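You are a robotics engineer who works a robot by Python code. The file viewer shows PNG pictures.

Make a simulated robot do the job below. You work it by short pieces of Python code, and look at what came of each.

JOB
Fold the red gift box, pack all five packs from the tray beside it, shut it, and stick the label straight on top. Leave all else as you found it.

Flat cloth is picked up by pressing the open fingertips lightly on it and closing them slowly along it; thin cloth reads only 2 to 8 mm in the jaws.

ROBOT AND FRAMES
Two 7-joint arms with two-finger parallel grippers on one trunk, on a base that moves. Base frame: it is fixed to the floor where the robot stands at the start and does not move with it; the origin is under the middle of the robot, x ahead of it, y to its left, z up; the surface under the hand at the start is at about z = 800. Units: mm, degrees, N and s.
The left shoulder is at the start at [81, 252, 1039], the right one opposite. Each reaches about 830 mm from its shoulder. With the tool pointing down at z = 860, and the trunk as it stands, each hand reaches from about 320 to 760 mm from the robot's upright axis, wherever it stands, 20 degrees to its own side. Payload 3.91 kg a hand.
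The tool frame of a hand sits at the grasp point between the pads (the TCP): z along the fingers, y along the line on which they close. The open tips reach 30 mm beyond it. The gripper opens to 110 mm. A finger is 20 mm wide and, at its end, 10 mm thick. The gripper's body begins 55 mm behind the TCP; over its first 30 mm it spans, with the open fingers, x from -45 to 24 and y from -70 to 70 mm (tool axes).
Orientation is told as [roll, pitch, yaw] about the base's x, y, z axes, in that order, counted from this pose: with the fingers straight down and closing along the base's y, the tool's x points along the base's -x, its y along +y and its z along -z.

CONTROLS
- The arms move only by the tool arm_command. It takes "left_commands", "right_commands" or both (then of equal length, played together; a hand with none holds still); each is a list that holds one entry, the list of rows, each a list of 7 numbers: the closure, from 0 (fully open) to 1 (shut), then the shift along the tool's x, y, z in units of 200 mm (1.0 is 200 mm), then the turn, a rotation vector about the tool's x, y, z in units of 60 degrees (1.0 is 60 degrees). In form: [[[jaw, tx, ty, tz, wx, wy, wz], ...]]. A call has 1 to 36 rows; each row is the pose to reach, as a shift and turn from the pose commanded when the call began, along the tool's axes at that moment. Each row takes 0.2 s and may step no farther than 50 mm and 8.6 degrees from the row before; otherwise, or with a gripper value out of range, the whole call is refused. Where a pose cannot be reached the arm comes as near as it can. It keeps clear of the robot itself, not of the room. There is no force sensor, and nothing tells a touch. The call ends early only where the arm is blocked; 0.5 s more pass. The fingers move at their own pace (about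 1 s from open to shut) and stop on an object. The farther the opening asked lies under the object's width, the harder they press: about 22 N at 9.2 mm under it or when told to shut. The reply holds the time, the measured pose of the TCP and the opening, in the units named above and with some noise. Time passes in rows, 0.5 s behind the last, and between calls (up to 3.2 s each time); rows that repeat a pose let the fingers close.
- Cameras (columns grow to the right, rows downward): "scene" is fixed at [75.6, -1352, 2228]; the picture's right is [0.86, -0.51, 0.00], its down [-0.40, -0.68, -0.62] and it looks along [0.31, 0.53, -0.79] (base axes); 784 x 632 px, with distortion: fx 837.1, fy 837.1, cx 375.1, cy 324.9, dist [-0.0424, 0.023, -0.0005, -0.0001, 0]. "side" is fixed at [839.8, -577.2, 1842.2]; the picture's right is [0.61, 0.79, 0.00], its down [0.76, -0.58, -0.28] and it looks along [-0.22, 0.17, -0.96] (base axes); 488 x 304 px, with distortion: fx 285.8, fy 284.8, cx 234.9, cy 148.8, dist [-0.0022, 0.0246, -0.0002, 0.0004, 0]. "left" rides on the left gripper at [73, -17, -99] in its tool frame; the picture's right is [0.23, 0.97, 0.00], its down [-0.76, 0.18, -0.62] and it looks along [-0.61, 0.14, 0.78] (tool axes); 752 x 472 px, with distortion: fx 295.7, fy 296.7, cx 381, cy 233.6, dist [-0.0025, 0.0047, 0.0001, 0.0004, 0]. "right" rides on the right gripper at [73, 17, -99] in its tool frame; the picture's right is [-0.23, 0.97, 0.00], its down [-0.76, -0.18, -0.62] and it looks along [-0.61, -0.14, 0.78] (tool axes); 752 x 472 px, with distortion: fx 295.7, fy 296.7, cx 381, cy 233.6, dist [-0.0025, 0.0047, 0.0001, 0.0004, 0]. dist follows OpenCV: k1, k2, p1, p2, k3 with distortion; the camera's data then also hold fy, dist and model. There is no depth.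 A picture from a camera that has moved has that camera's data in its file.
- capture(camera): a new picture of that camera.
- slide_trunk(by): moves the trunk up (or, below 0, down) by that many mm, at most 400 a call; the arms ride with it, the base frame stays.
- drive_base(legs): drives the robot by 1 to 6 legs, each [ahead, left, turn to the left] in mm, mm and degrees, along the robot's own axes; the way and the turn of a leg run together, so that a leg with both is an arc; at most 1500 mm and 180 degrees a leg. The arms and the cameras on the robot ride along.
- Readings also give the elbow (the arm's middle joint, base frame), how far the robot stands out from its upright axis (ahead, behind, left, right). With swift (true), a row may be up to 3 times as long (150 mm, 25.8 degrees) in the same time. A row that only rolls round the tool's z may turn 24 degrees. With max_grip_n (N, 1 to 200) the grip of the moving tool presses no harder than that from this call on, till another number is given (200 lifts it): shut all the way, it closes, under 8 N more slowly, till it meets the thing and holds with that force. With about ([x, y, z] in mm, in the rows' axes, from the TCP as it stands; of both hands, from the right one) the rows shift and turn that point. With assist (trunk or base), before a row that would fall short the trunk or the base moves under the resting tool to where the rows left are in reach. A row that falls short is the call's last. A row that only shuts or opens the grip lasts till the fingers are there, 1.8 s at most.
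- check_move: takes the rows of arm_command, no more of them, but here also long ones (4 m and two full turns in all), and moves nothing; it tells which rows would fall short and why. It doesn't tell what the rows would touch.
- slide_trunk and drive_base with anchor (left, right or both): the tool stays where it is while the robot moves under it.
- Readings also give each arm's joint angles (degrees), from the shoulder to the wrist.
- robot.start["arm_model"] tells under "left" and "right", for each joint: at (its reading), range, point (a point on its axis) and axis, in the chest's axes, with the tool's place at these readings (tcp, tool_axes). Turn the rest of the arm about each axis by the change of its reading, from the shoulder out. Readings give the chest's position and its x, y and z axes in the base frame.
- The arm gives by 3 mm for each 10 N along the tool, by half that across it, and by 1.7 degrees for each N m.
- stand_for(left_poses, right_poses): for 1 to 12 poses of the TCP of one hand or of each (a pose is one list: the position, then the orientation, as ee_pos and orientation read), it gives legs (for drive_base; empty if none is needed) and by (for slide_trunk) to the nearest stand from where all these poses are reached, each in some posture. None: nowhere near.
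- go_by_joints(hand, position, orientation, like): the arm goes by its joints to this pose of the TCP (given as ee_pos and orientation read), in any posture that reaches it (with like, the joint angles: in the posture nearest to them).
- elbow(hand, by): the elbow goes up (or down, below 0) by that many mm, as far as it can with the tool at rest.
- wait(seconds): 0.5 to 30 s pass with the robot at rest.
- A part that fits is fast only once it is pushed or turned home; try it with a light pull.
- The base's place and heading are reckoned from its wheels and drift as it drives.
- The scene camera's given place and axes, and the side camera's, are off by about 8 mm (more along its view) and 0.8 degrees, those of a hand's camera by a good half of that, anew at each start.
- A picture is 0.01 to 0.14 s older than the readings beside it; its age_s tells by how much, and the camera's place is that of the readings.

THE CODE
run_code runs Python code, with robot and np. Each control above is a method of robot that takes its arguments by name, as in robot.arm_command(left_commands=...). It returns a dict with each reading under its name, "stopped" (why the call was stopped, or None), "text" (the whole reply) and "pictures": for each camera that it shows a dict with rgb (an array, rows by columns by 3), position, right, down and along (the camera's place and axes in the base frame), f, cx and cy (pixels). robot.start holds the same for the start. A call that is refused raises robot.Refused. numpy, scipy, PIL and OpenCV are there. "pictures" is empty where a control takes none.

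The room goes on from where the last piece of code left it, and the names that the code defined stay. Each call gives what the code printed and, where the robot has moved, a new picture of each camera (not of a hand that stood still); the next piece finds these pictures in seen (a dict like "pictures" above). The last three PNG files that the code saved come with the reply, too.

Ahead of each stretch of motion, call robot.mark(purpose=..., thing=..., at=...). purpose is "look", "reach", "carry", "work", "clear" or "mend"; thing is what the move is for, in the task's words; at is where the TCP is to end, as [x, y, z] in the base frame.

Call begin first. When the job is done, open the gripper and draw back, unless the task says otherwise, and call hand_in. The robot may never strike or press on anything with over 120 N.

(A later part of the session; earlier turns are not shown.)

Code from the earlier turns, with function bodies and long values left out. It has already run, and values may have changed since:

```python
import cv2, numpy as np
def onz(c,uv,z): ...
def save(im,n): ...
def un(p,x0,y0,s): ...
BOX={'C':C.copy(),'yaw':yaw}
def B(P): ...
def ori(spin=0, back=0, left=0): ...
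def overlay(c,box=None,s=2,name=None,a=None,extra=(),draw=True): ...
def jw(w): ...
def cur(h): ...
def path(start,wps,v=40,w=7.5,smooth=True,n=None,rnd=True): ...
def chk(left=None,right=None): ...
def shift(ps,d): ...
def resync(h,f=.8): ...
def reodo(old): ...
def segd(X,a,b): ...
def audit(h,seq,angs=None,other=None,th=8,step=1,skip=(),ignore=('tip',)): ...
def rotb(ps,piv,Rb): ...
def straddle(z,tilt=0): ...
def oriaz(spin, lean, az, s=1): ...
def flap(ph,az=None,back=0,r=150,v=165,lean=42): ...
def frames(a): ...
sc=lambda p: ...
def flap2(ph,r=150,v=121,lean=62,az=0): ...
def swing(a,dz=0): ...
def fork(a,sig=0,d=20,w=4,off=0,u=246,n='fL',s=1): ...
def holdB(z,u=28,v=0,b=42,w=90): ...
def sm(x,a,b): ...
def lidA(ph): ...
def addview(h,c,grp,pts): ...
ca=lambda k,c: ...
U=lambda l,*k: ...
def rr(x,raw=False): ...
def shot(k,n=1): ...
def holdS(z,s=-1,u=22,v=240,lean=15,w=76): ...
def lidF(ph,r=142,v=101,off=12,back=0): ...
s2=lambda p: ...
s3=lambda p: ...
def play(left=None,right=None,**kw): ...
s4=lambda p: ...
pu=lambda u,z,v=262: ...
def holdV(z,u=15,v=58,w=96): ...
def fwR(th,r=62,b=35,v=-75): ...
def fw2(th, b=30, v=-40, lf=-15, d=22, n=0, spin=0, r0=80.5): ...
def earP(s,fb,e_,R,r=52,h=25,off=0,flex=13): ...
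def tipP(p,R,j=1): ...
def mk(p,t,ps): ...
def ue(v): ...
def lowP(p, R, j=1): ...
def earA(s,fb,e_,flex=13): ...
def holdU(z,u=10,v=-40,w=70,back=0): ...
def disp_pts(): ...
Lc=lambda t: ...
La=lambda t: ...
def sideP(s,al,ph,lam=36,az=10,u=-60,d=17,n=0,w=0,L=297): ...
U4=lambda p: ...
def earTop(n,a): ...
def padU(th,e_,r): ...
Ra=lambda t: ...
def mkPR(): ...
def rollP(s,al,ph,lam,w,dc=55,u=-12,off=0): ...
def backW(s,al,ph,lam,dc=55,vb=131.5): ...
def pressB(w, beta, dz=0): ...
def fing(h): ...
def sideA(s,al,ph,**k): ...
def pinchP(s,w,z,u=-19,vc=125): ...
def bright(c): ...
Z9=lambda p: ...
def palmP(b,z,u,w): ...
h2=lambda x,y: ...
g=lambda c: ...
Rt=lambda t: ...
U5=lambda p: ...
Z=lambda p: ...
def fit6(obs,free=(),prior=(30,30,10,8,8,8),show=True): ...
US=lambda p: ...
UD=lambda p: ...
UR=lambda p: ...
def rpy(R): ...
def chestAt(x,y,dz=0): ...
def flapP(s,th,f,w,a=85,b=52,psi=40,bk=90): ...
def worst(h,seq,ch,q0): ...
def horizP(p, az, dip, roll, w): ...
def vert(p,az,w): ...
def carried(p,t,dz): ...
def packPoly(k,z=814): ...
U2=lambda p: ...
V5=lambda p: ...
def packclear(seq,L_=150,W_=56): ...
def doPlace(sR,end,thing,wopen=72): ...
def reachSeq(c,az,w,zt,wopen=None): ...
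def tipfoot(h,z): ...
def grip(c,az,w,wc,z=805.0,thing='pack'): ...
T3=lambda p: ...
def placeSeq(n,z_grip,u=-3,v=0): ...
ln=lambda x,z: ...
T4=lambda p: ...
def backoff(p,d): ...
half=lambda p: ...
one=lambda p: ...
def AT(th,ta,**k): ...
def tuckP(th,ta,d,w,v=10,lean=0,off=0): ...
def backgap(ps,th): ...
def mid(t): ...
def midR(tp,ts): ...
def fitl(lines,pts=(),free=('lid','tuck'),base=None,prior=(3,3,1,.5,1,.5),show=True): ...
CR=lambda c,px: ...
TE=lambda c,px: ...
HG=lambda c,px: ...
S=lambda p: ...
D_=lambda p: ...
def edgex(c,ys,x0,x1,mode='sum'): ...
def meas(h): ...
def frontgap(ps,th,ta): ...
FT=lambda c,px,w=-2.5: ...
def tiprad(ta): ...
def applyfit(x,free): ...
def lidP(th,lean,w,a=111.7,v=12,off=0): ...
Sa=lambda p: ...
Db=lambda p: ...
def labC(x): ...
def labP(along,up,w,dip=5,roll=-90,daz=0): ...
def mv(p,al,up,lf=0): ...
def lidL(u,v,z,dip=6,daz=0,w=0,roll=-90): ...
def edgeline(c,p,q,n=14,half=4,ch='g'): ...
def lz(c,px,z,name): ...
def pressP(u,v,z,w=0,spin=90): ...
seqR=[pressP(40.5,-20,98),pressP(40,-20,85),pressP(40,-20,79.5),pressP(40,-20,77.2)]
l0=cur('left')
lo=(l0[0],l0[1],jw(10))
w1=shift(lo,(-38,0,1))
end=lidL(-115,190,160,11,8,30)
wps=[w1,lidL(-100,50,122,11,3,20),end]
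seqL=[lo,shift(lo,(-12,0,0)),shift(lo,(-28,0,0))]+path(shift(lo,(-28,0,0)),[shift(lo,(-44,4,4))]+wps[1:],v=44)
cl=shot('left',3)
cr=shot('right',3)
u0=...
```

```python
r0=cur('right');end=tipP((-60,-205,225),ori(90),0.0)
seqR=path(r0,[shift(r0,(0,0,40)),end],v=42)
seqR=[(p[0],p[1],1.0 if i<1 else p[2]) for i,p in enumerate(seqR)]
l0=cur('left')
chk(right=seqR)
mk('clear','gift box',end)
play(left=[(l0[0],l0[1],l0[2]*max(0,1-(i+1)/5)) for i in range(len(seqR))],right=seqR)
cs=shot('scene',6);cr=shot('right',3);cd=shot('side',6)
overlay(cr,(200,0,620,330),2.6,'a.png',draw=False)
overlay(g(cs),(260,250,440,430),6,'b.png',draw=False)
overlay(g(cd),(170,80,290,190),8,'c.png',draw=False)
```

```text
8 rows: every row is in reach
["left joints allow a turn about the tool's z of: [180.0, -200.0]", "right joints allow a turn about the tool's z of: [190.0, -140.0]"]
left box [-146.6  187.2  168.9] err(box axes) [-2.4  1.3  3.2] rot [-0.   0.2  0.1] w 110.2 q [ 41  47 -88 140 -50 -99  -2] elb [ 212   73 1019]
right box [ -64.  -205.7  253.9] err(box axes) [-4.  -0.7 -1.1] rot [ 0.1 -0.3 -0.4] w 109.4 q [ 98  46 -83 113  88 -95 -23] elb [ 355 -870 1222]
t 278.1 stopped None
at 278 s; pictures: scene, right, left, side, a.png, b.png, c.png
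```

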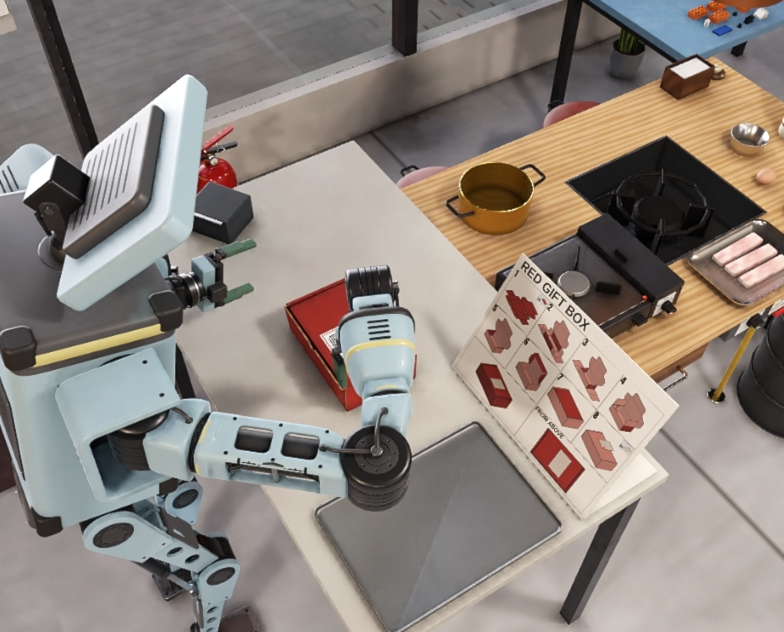

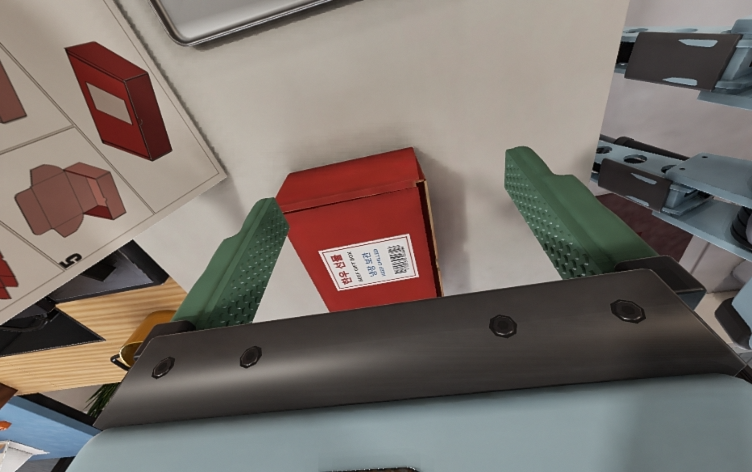

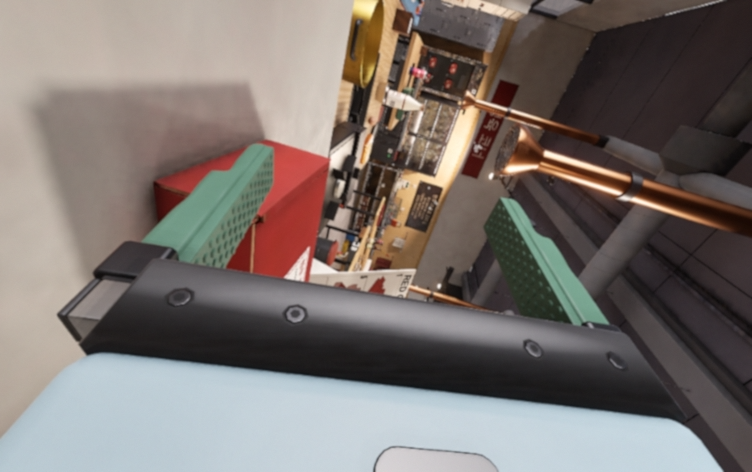

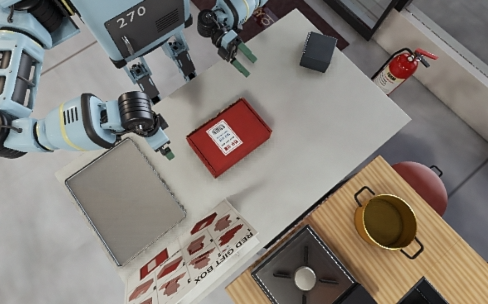

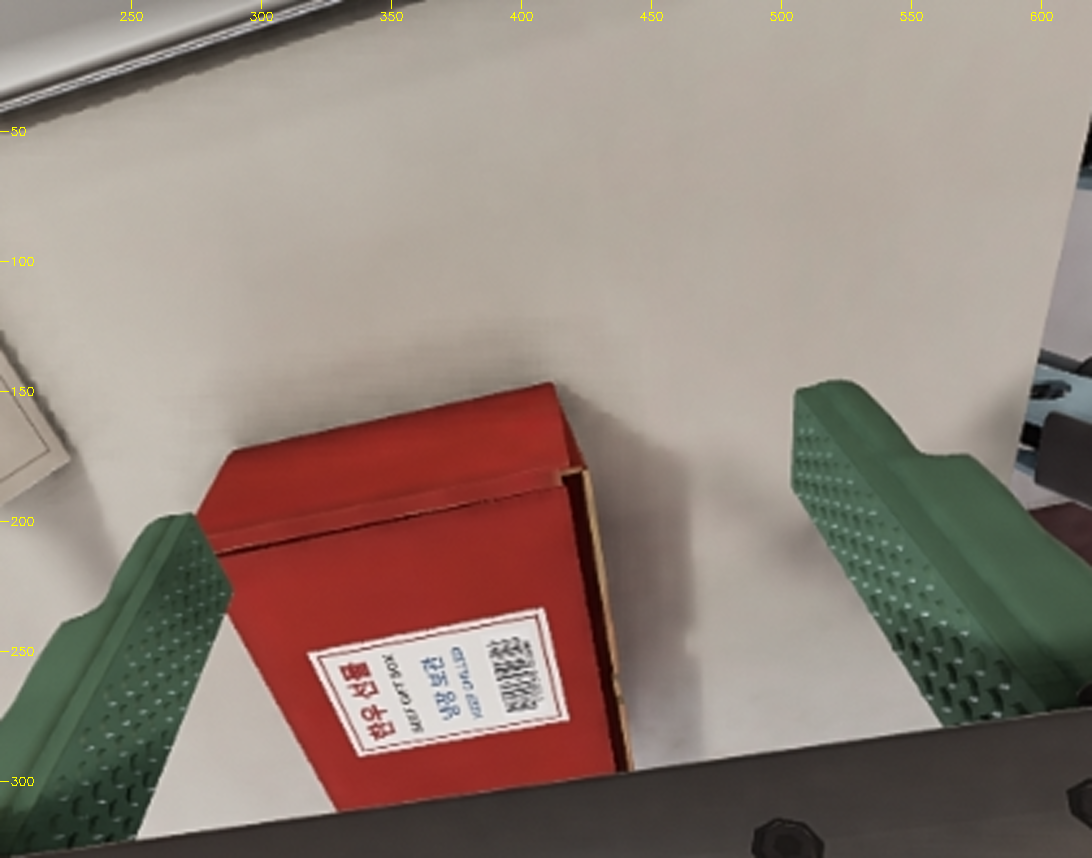

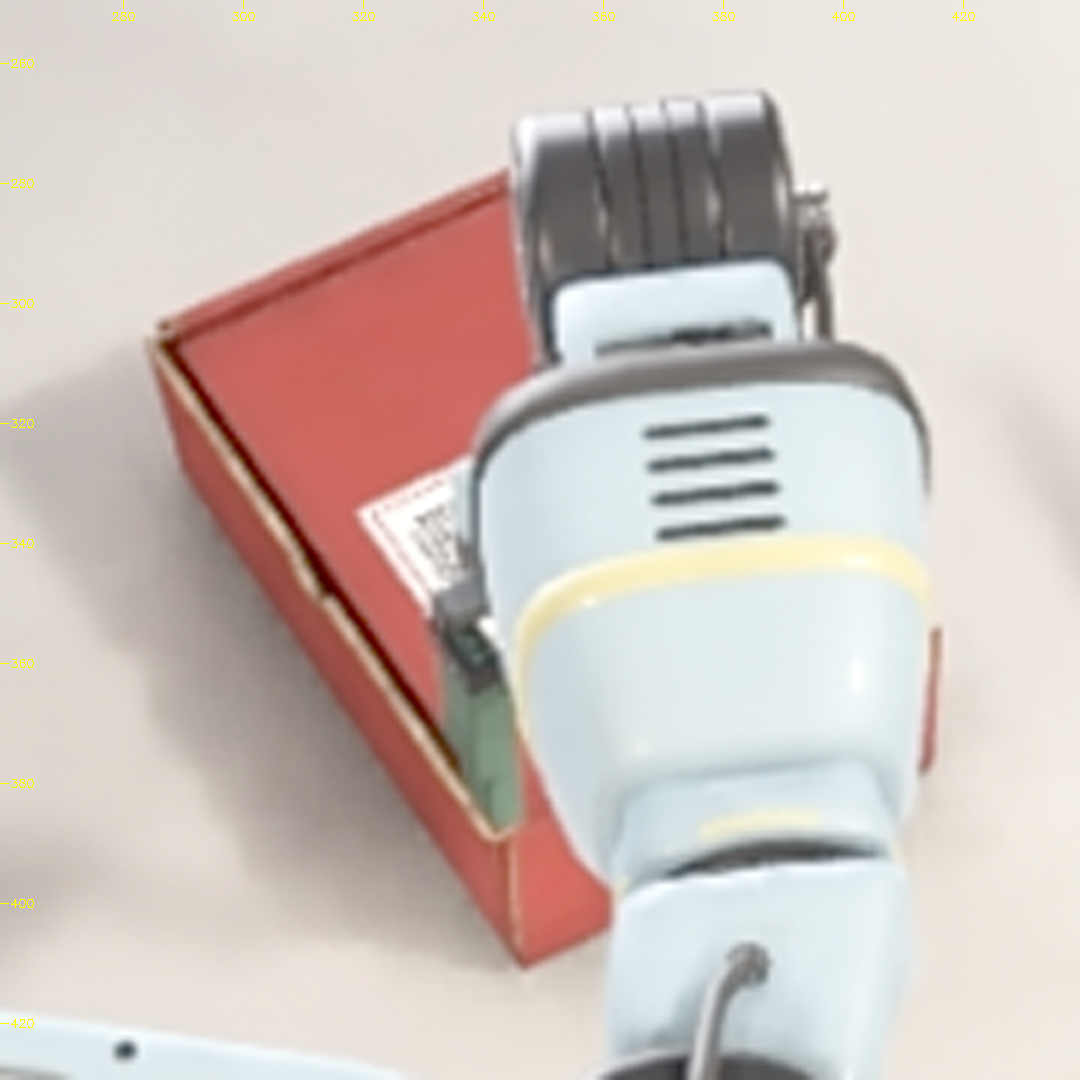

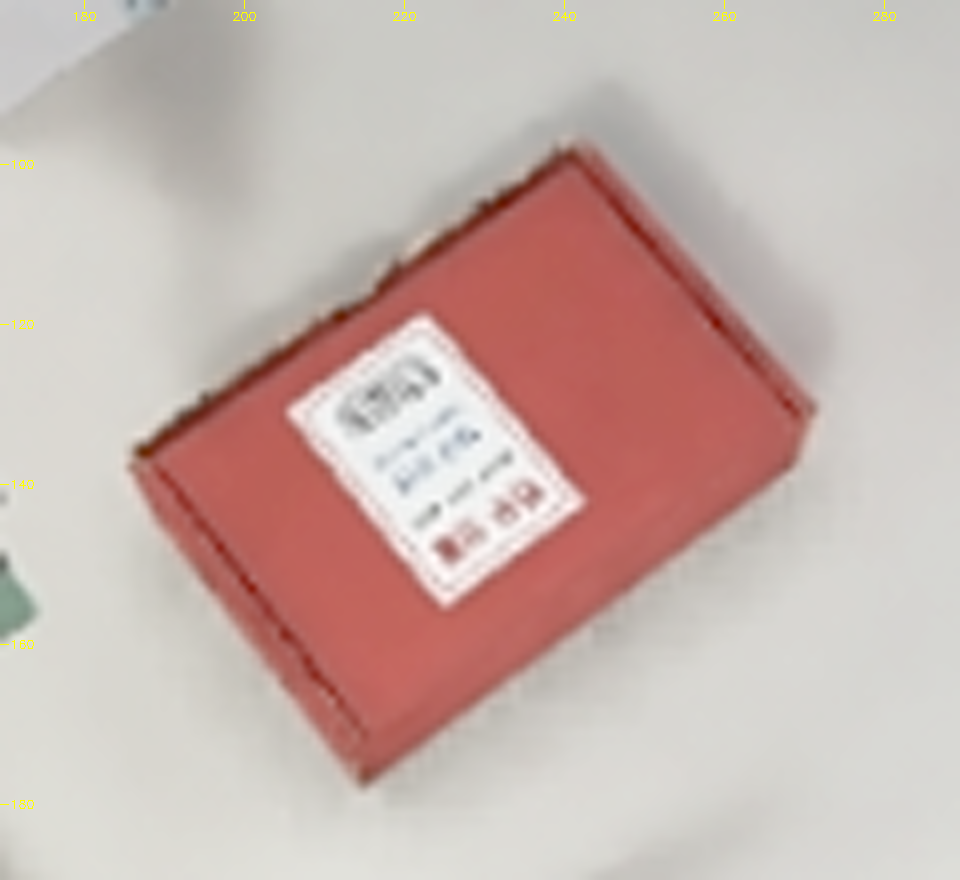

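```python
robot.wait(seconds=3)
cr=shot('right',4);cd=shot('side',6);cs=shot('scene',4)
U=lambda p:un(p,200,0,2.6)
def seg(p,q,a=.08): p=np.array(U(p));q=np.array(U(q));return p+(q-p)*a,q-(q-p)*a
lz(cr,edgeline(cr,*seg((232,620),(336,808))),81.3,'hinge');lz(cr,edgeline(cr,*seg((568,488),(617,770)),ch='r',half=2.5),78,'crease')
lz(cr,edgeline(cr,*seg((543,606),(570,720)),half=1.75),78.8,'label near');lz(cr,edgeline(cr,*seg((308,653),(358,757)),half=1.75),81,'label far')
C=np.array([B(np.ravel(onz(cr,U(p),BOX['C'][2]+z))) for p,z in [((543,606),78.8),((570,720),78.8),((358,757),81),((308,653),81)]]);print(C.round(1),C.mean(0).round(1))
s0=robot.start['pictures']
save(np.hstack([s0['scene']['rgb'],cs['rgb']]),'a.png')
save(cv2.resize(np.hstack([s0['side']['rgb'],cd['rgb']]),None,fx=1.6,fy=1.6),'b.png')
overlay(cr,(260,130,460,320),5,'c.png',draw=False)
```

```text
hinge u(v=-20)=80.3 yaw -0.04 rms 0.08 v [-77.8  41.1]
crease u(v=-20)=-79.2 yaw -0.17 rms 0.17 v [-108.4   40.9]
label near u(v=-20)=-60.3 yaw 0.10 rms 0.09 v [-56.8   7.4]
label far u(v=-20)=53.4 yaw 0.18 rms 0.05 v [-54.7   8.8]
[[-60.  -62.2  78.8]
 [-60.8  14.2  78.8]
 [ 53.1  15.6  81. ]
 [ 52.6 -60.5  81. ]] [ -3.8 -23.2  79.9]
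at 281 s; pictures: scene, side, a.png, b.png, c.png
```

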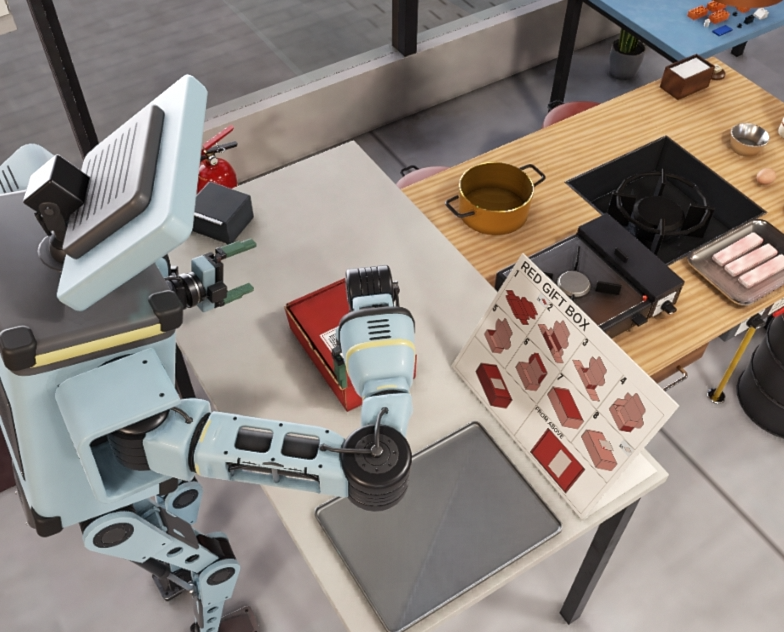

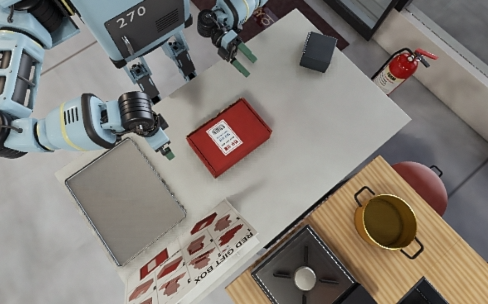

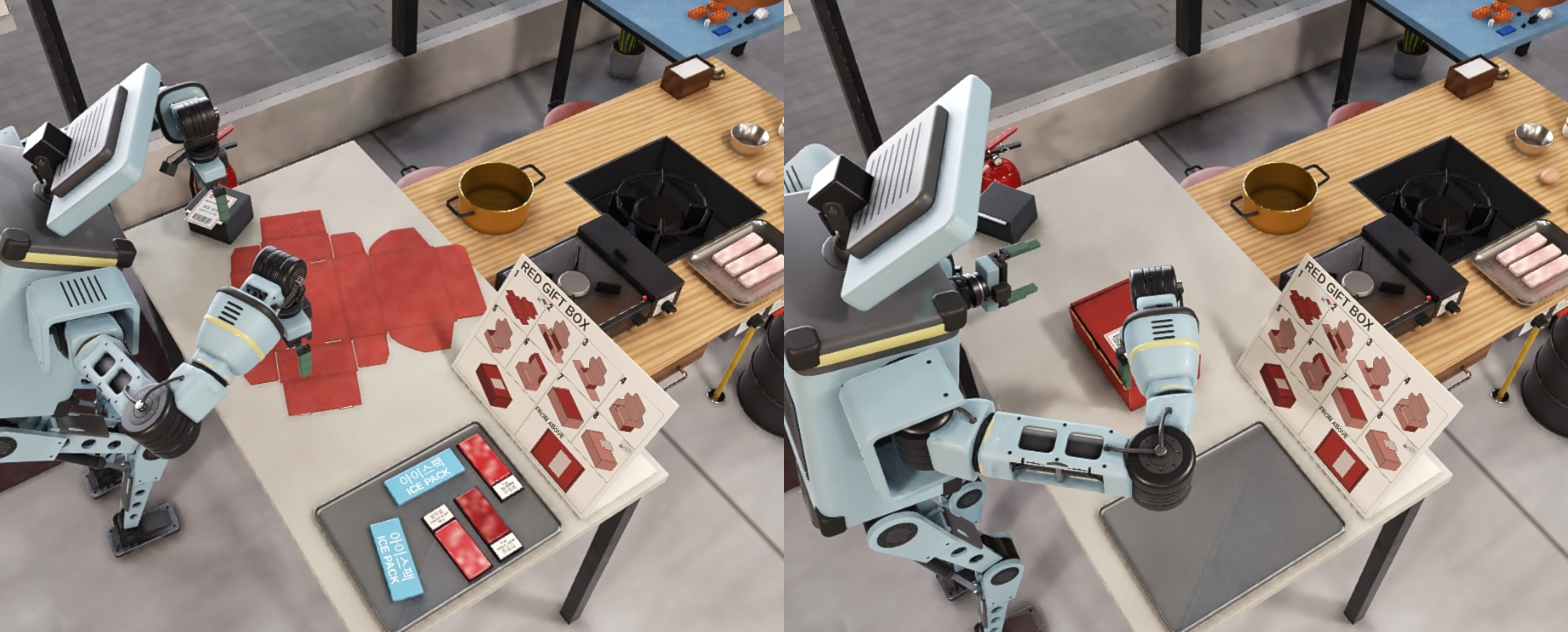

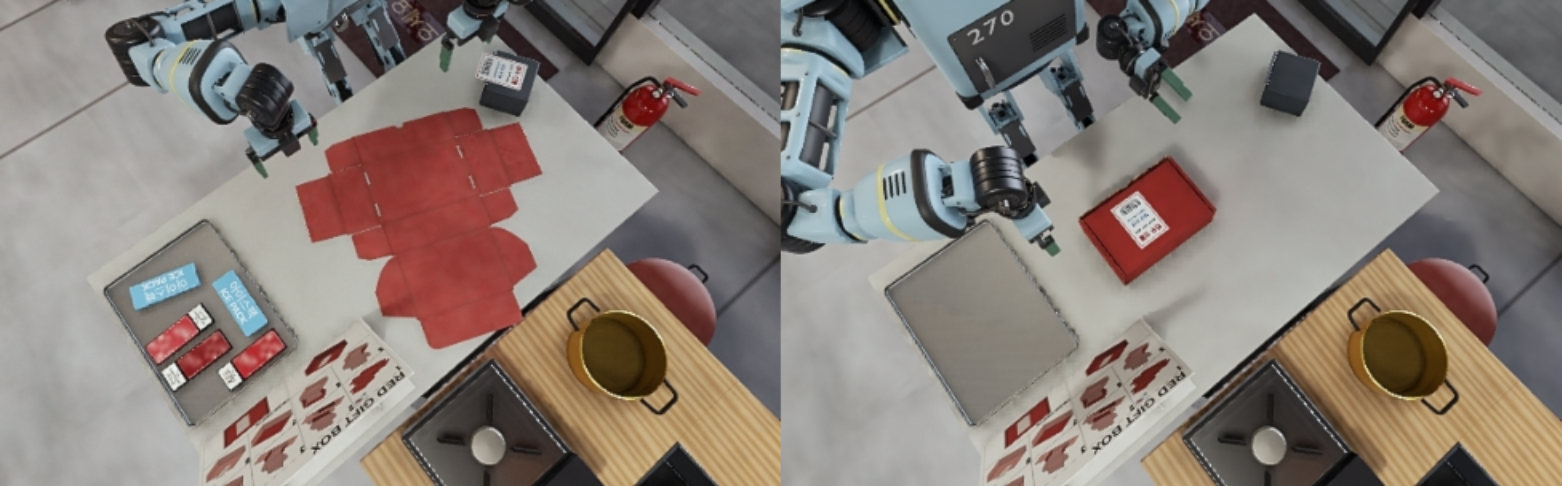

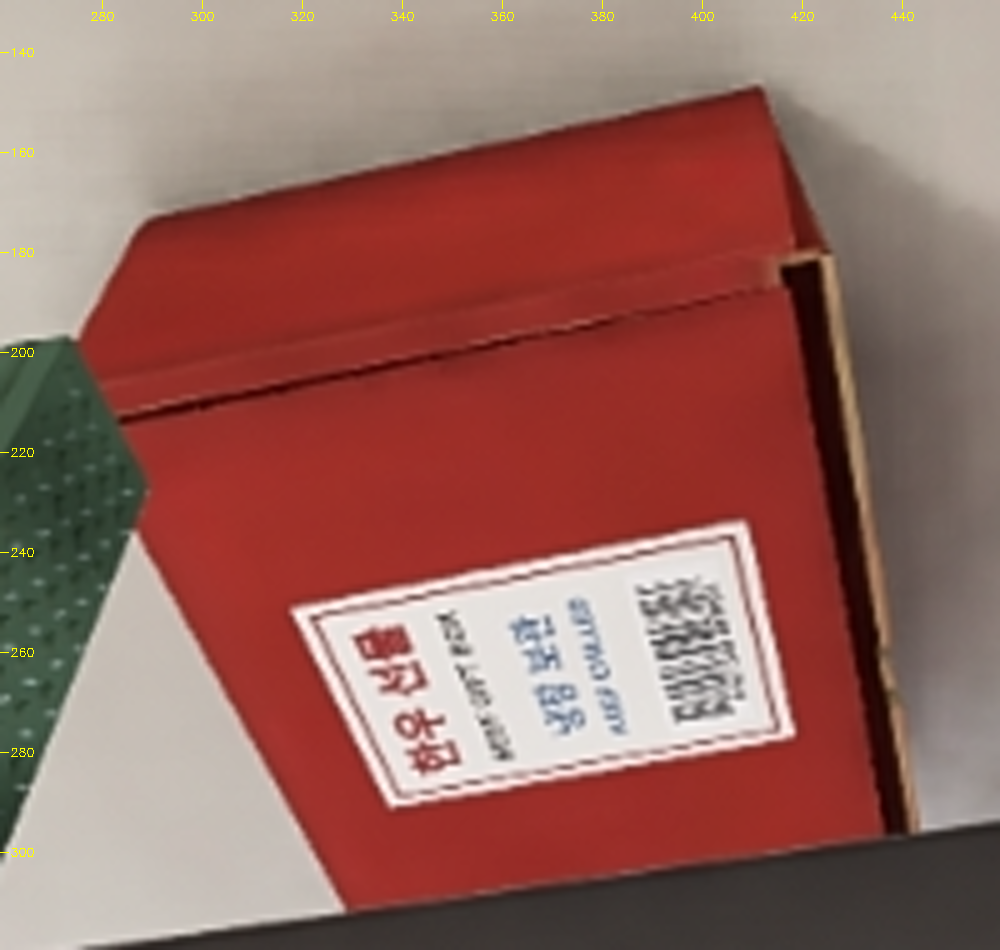

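Request:
hand_in()

```text
Handed in.
```

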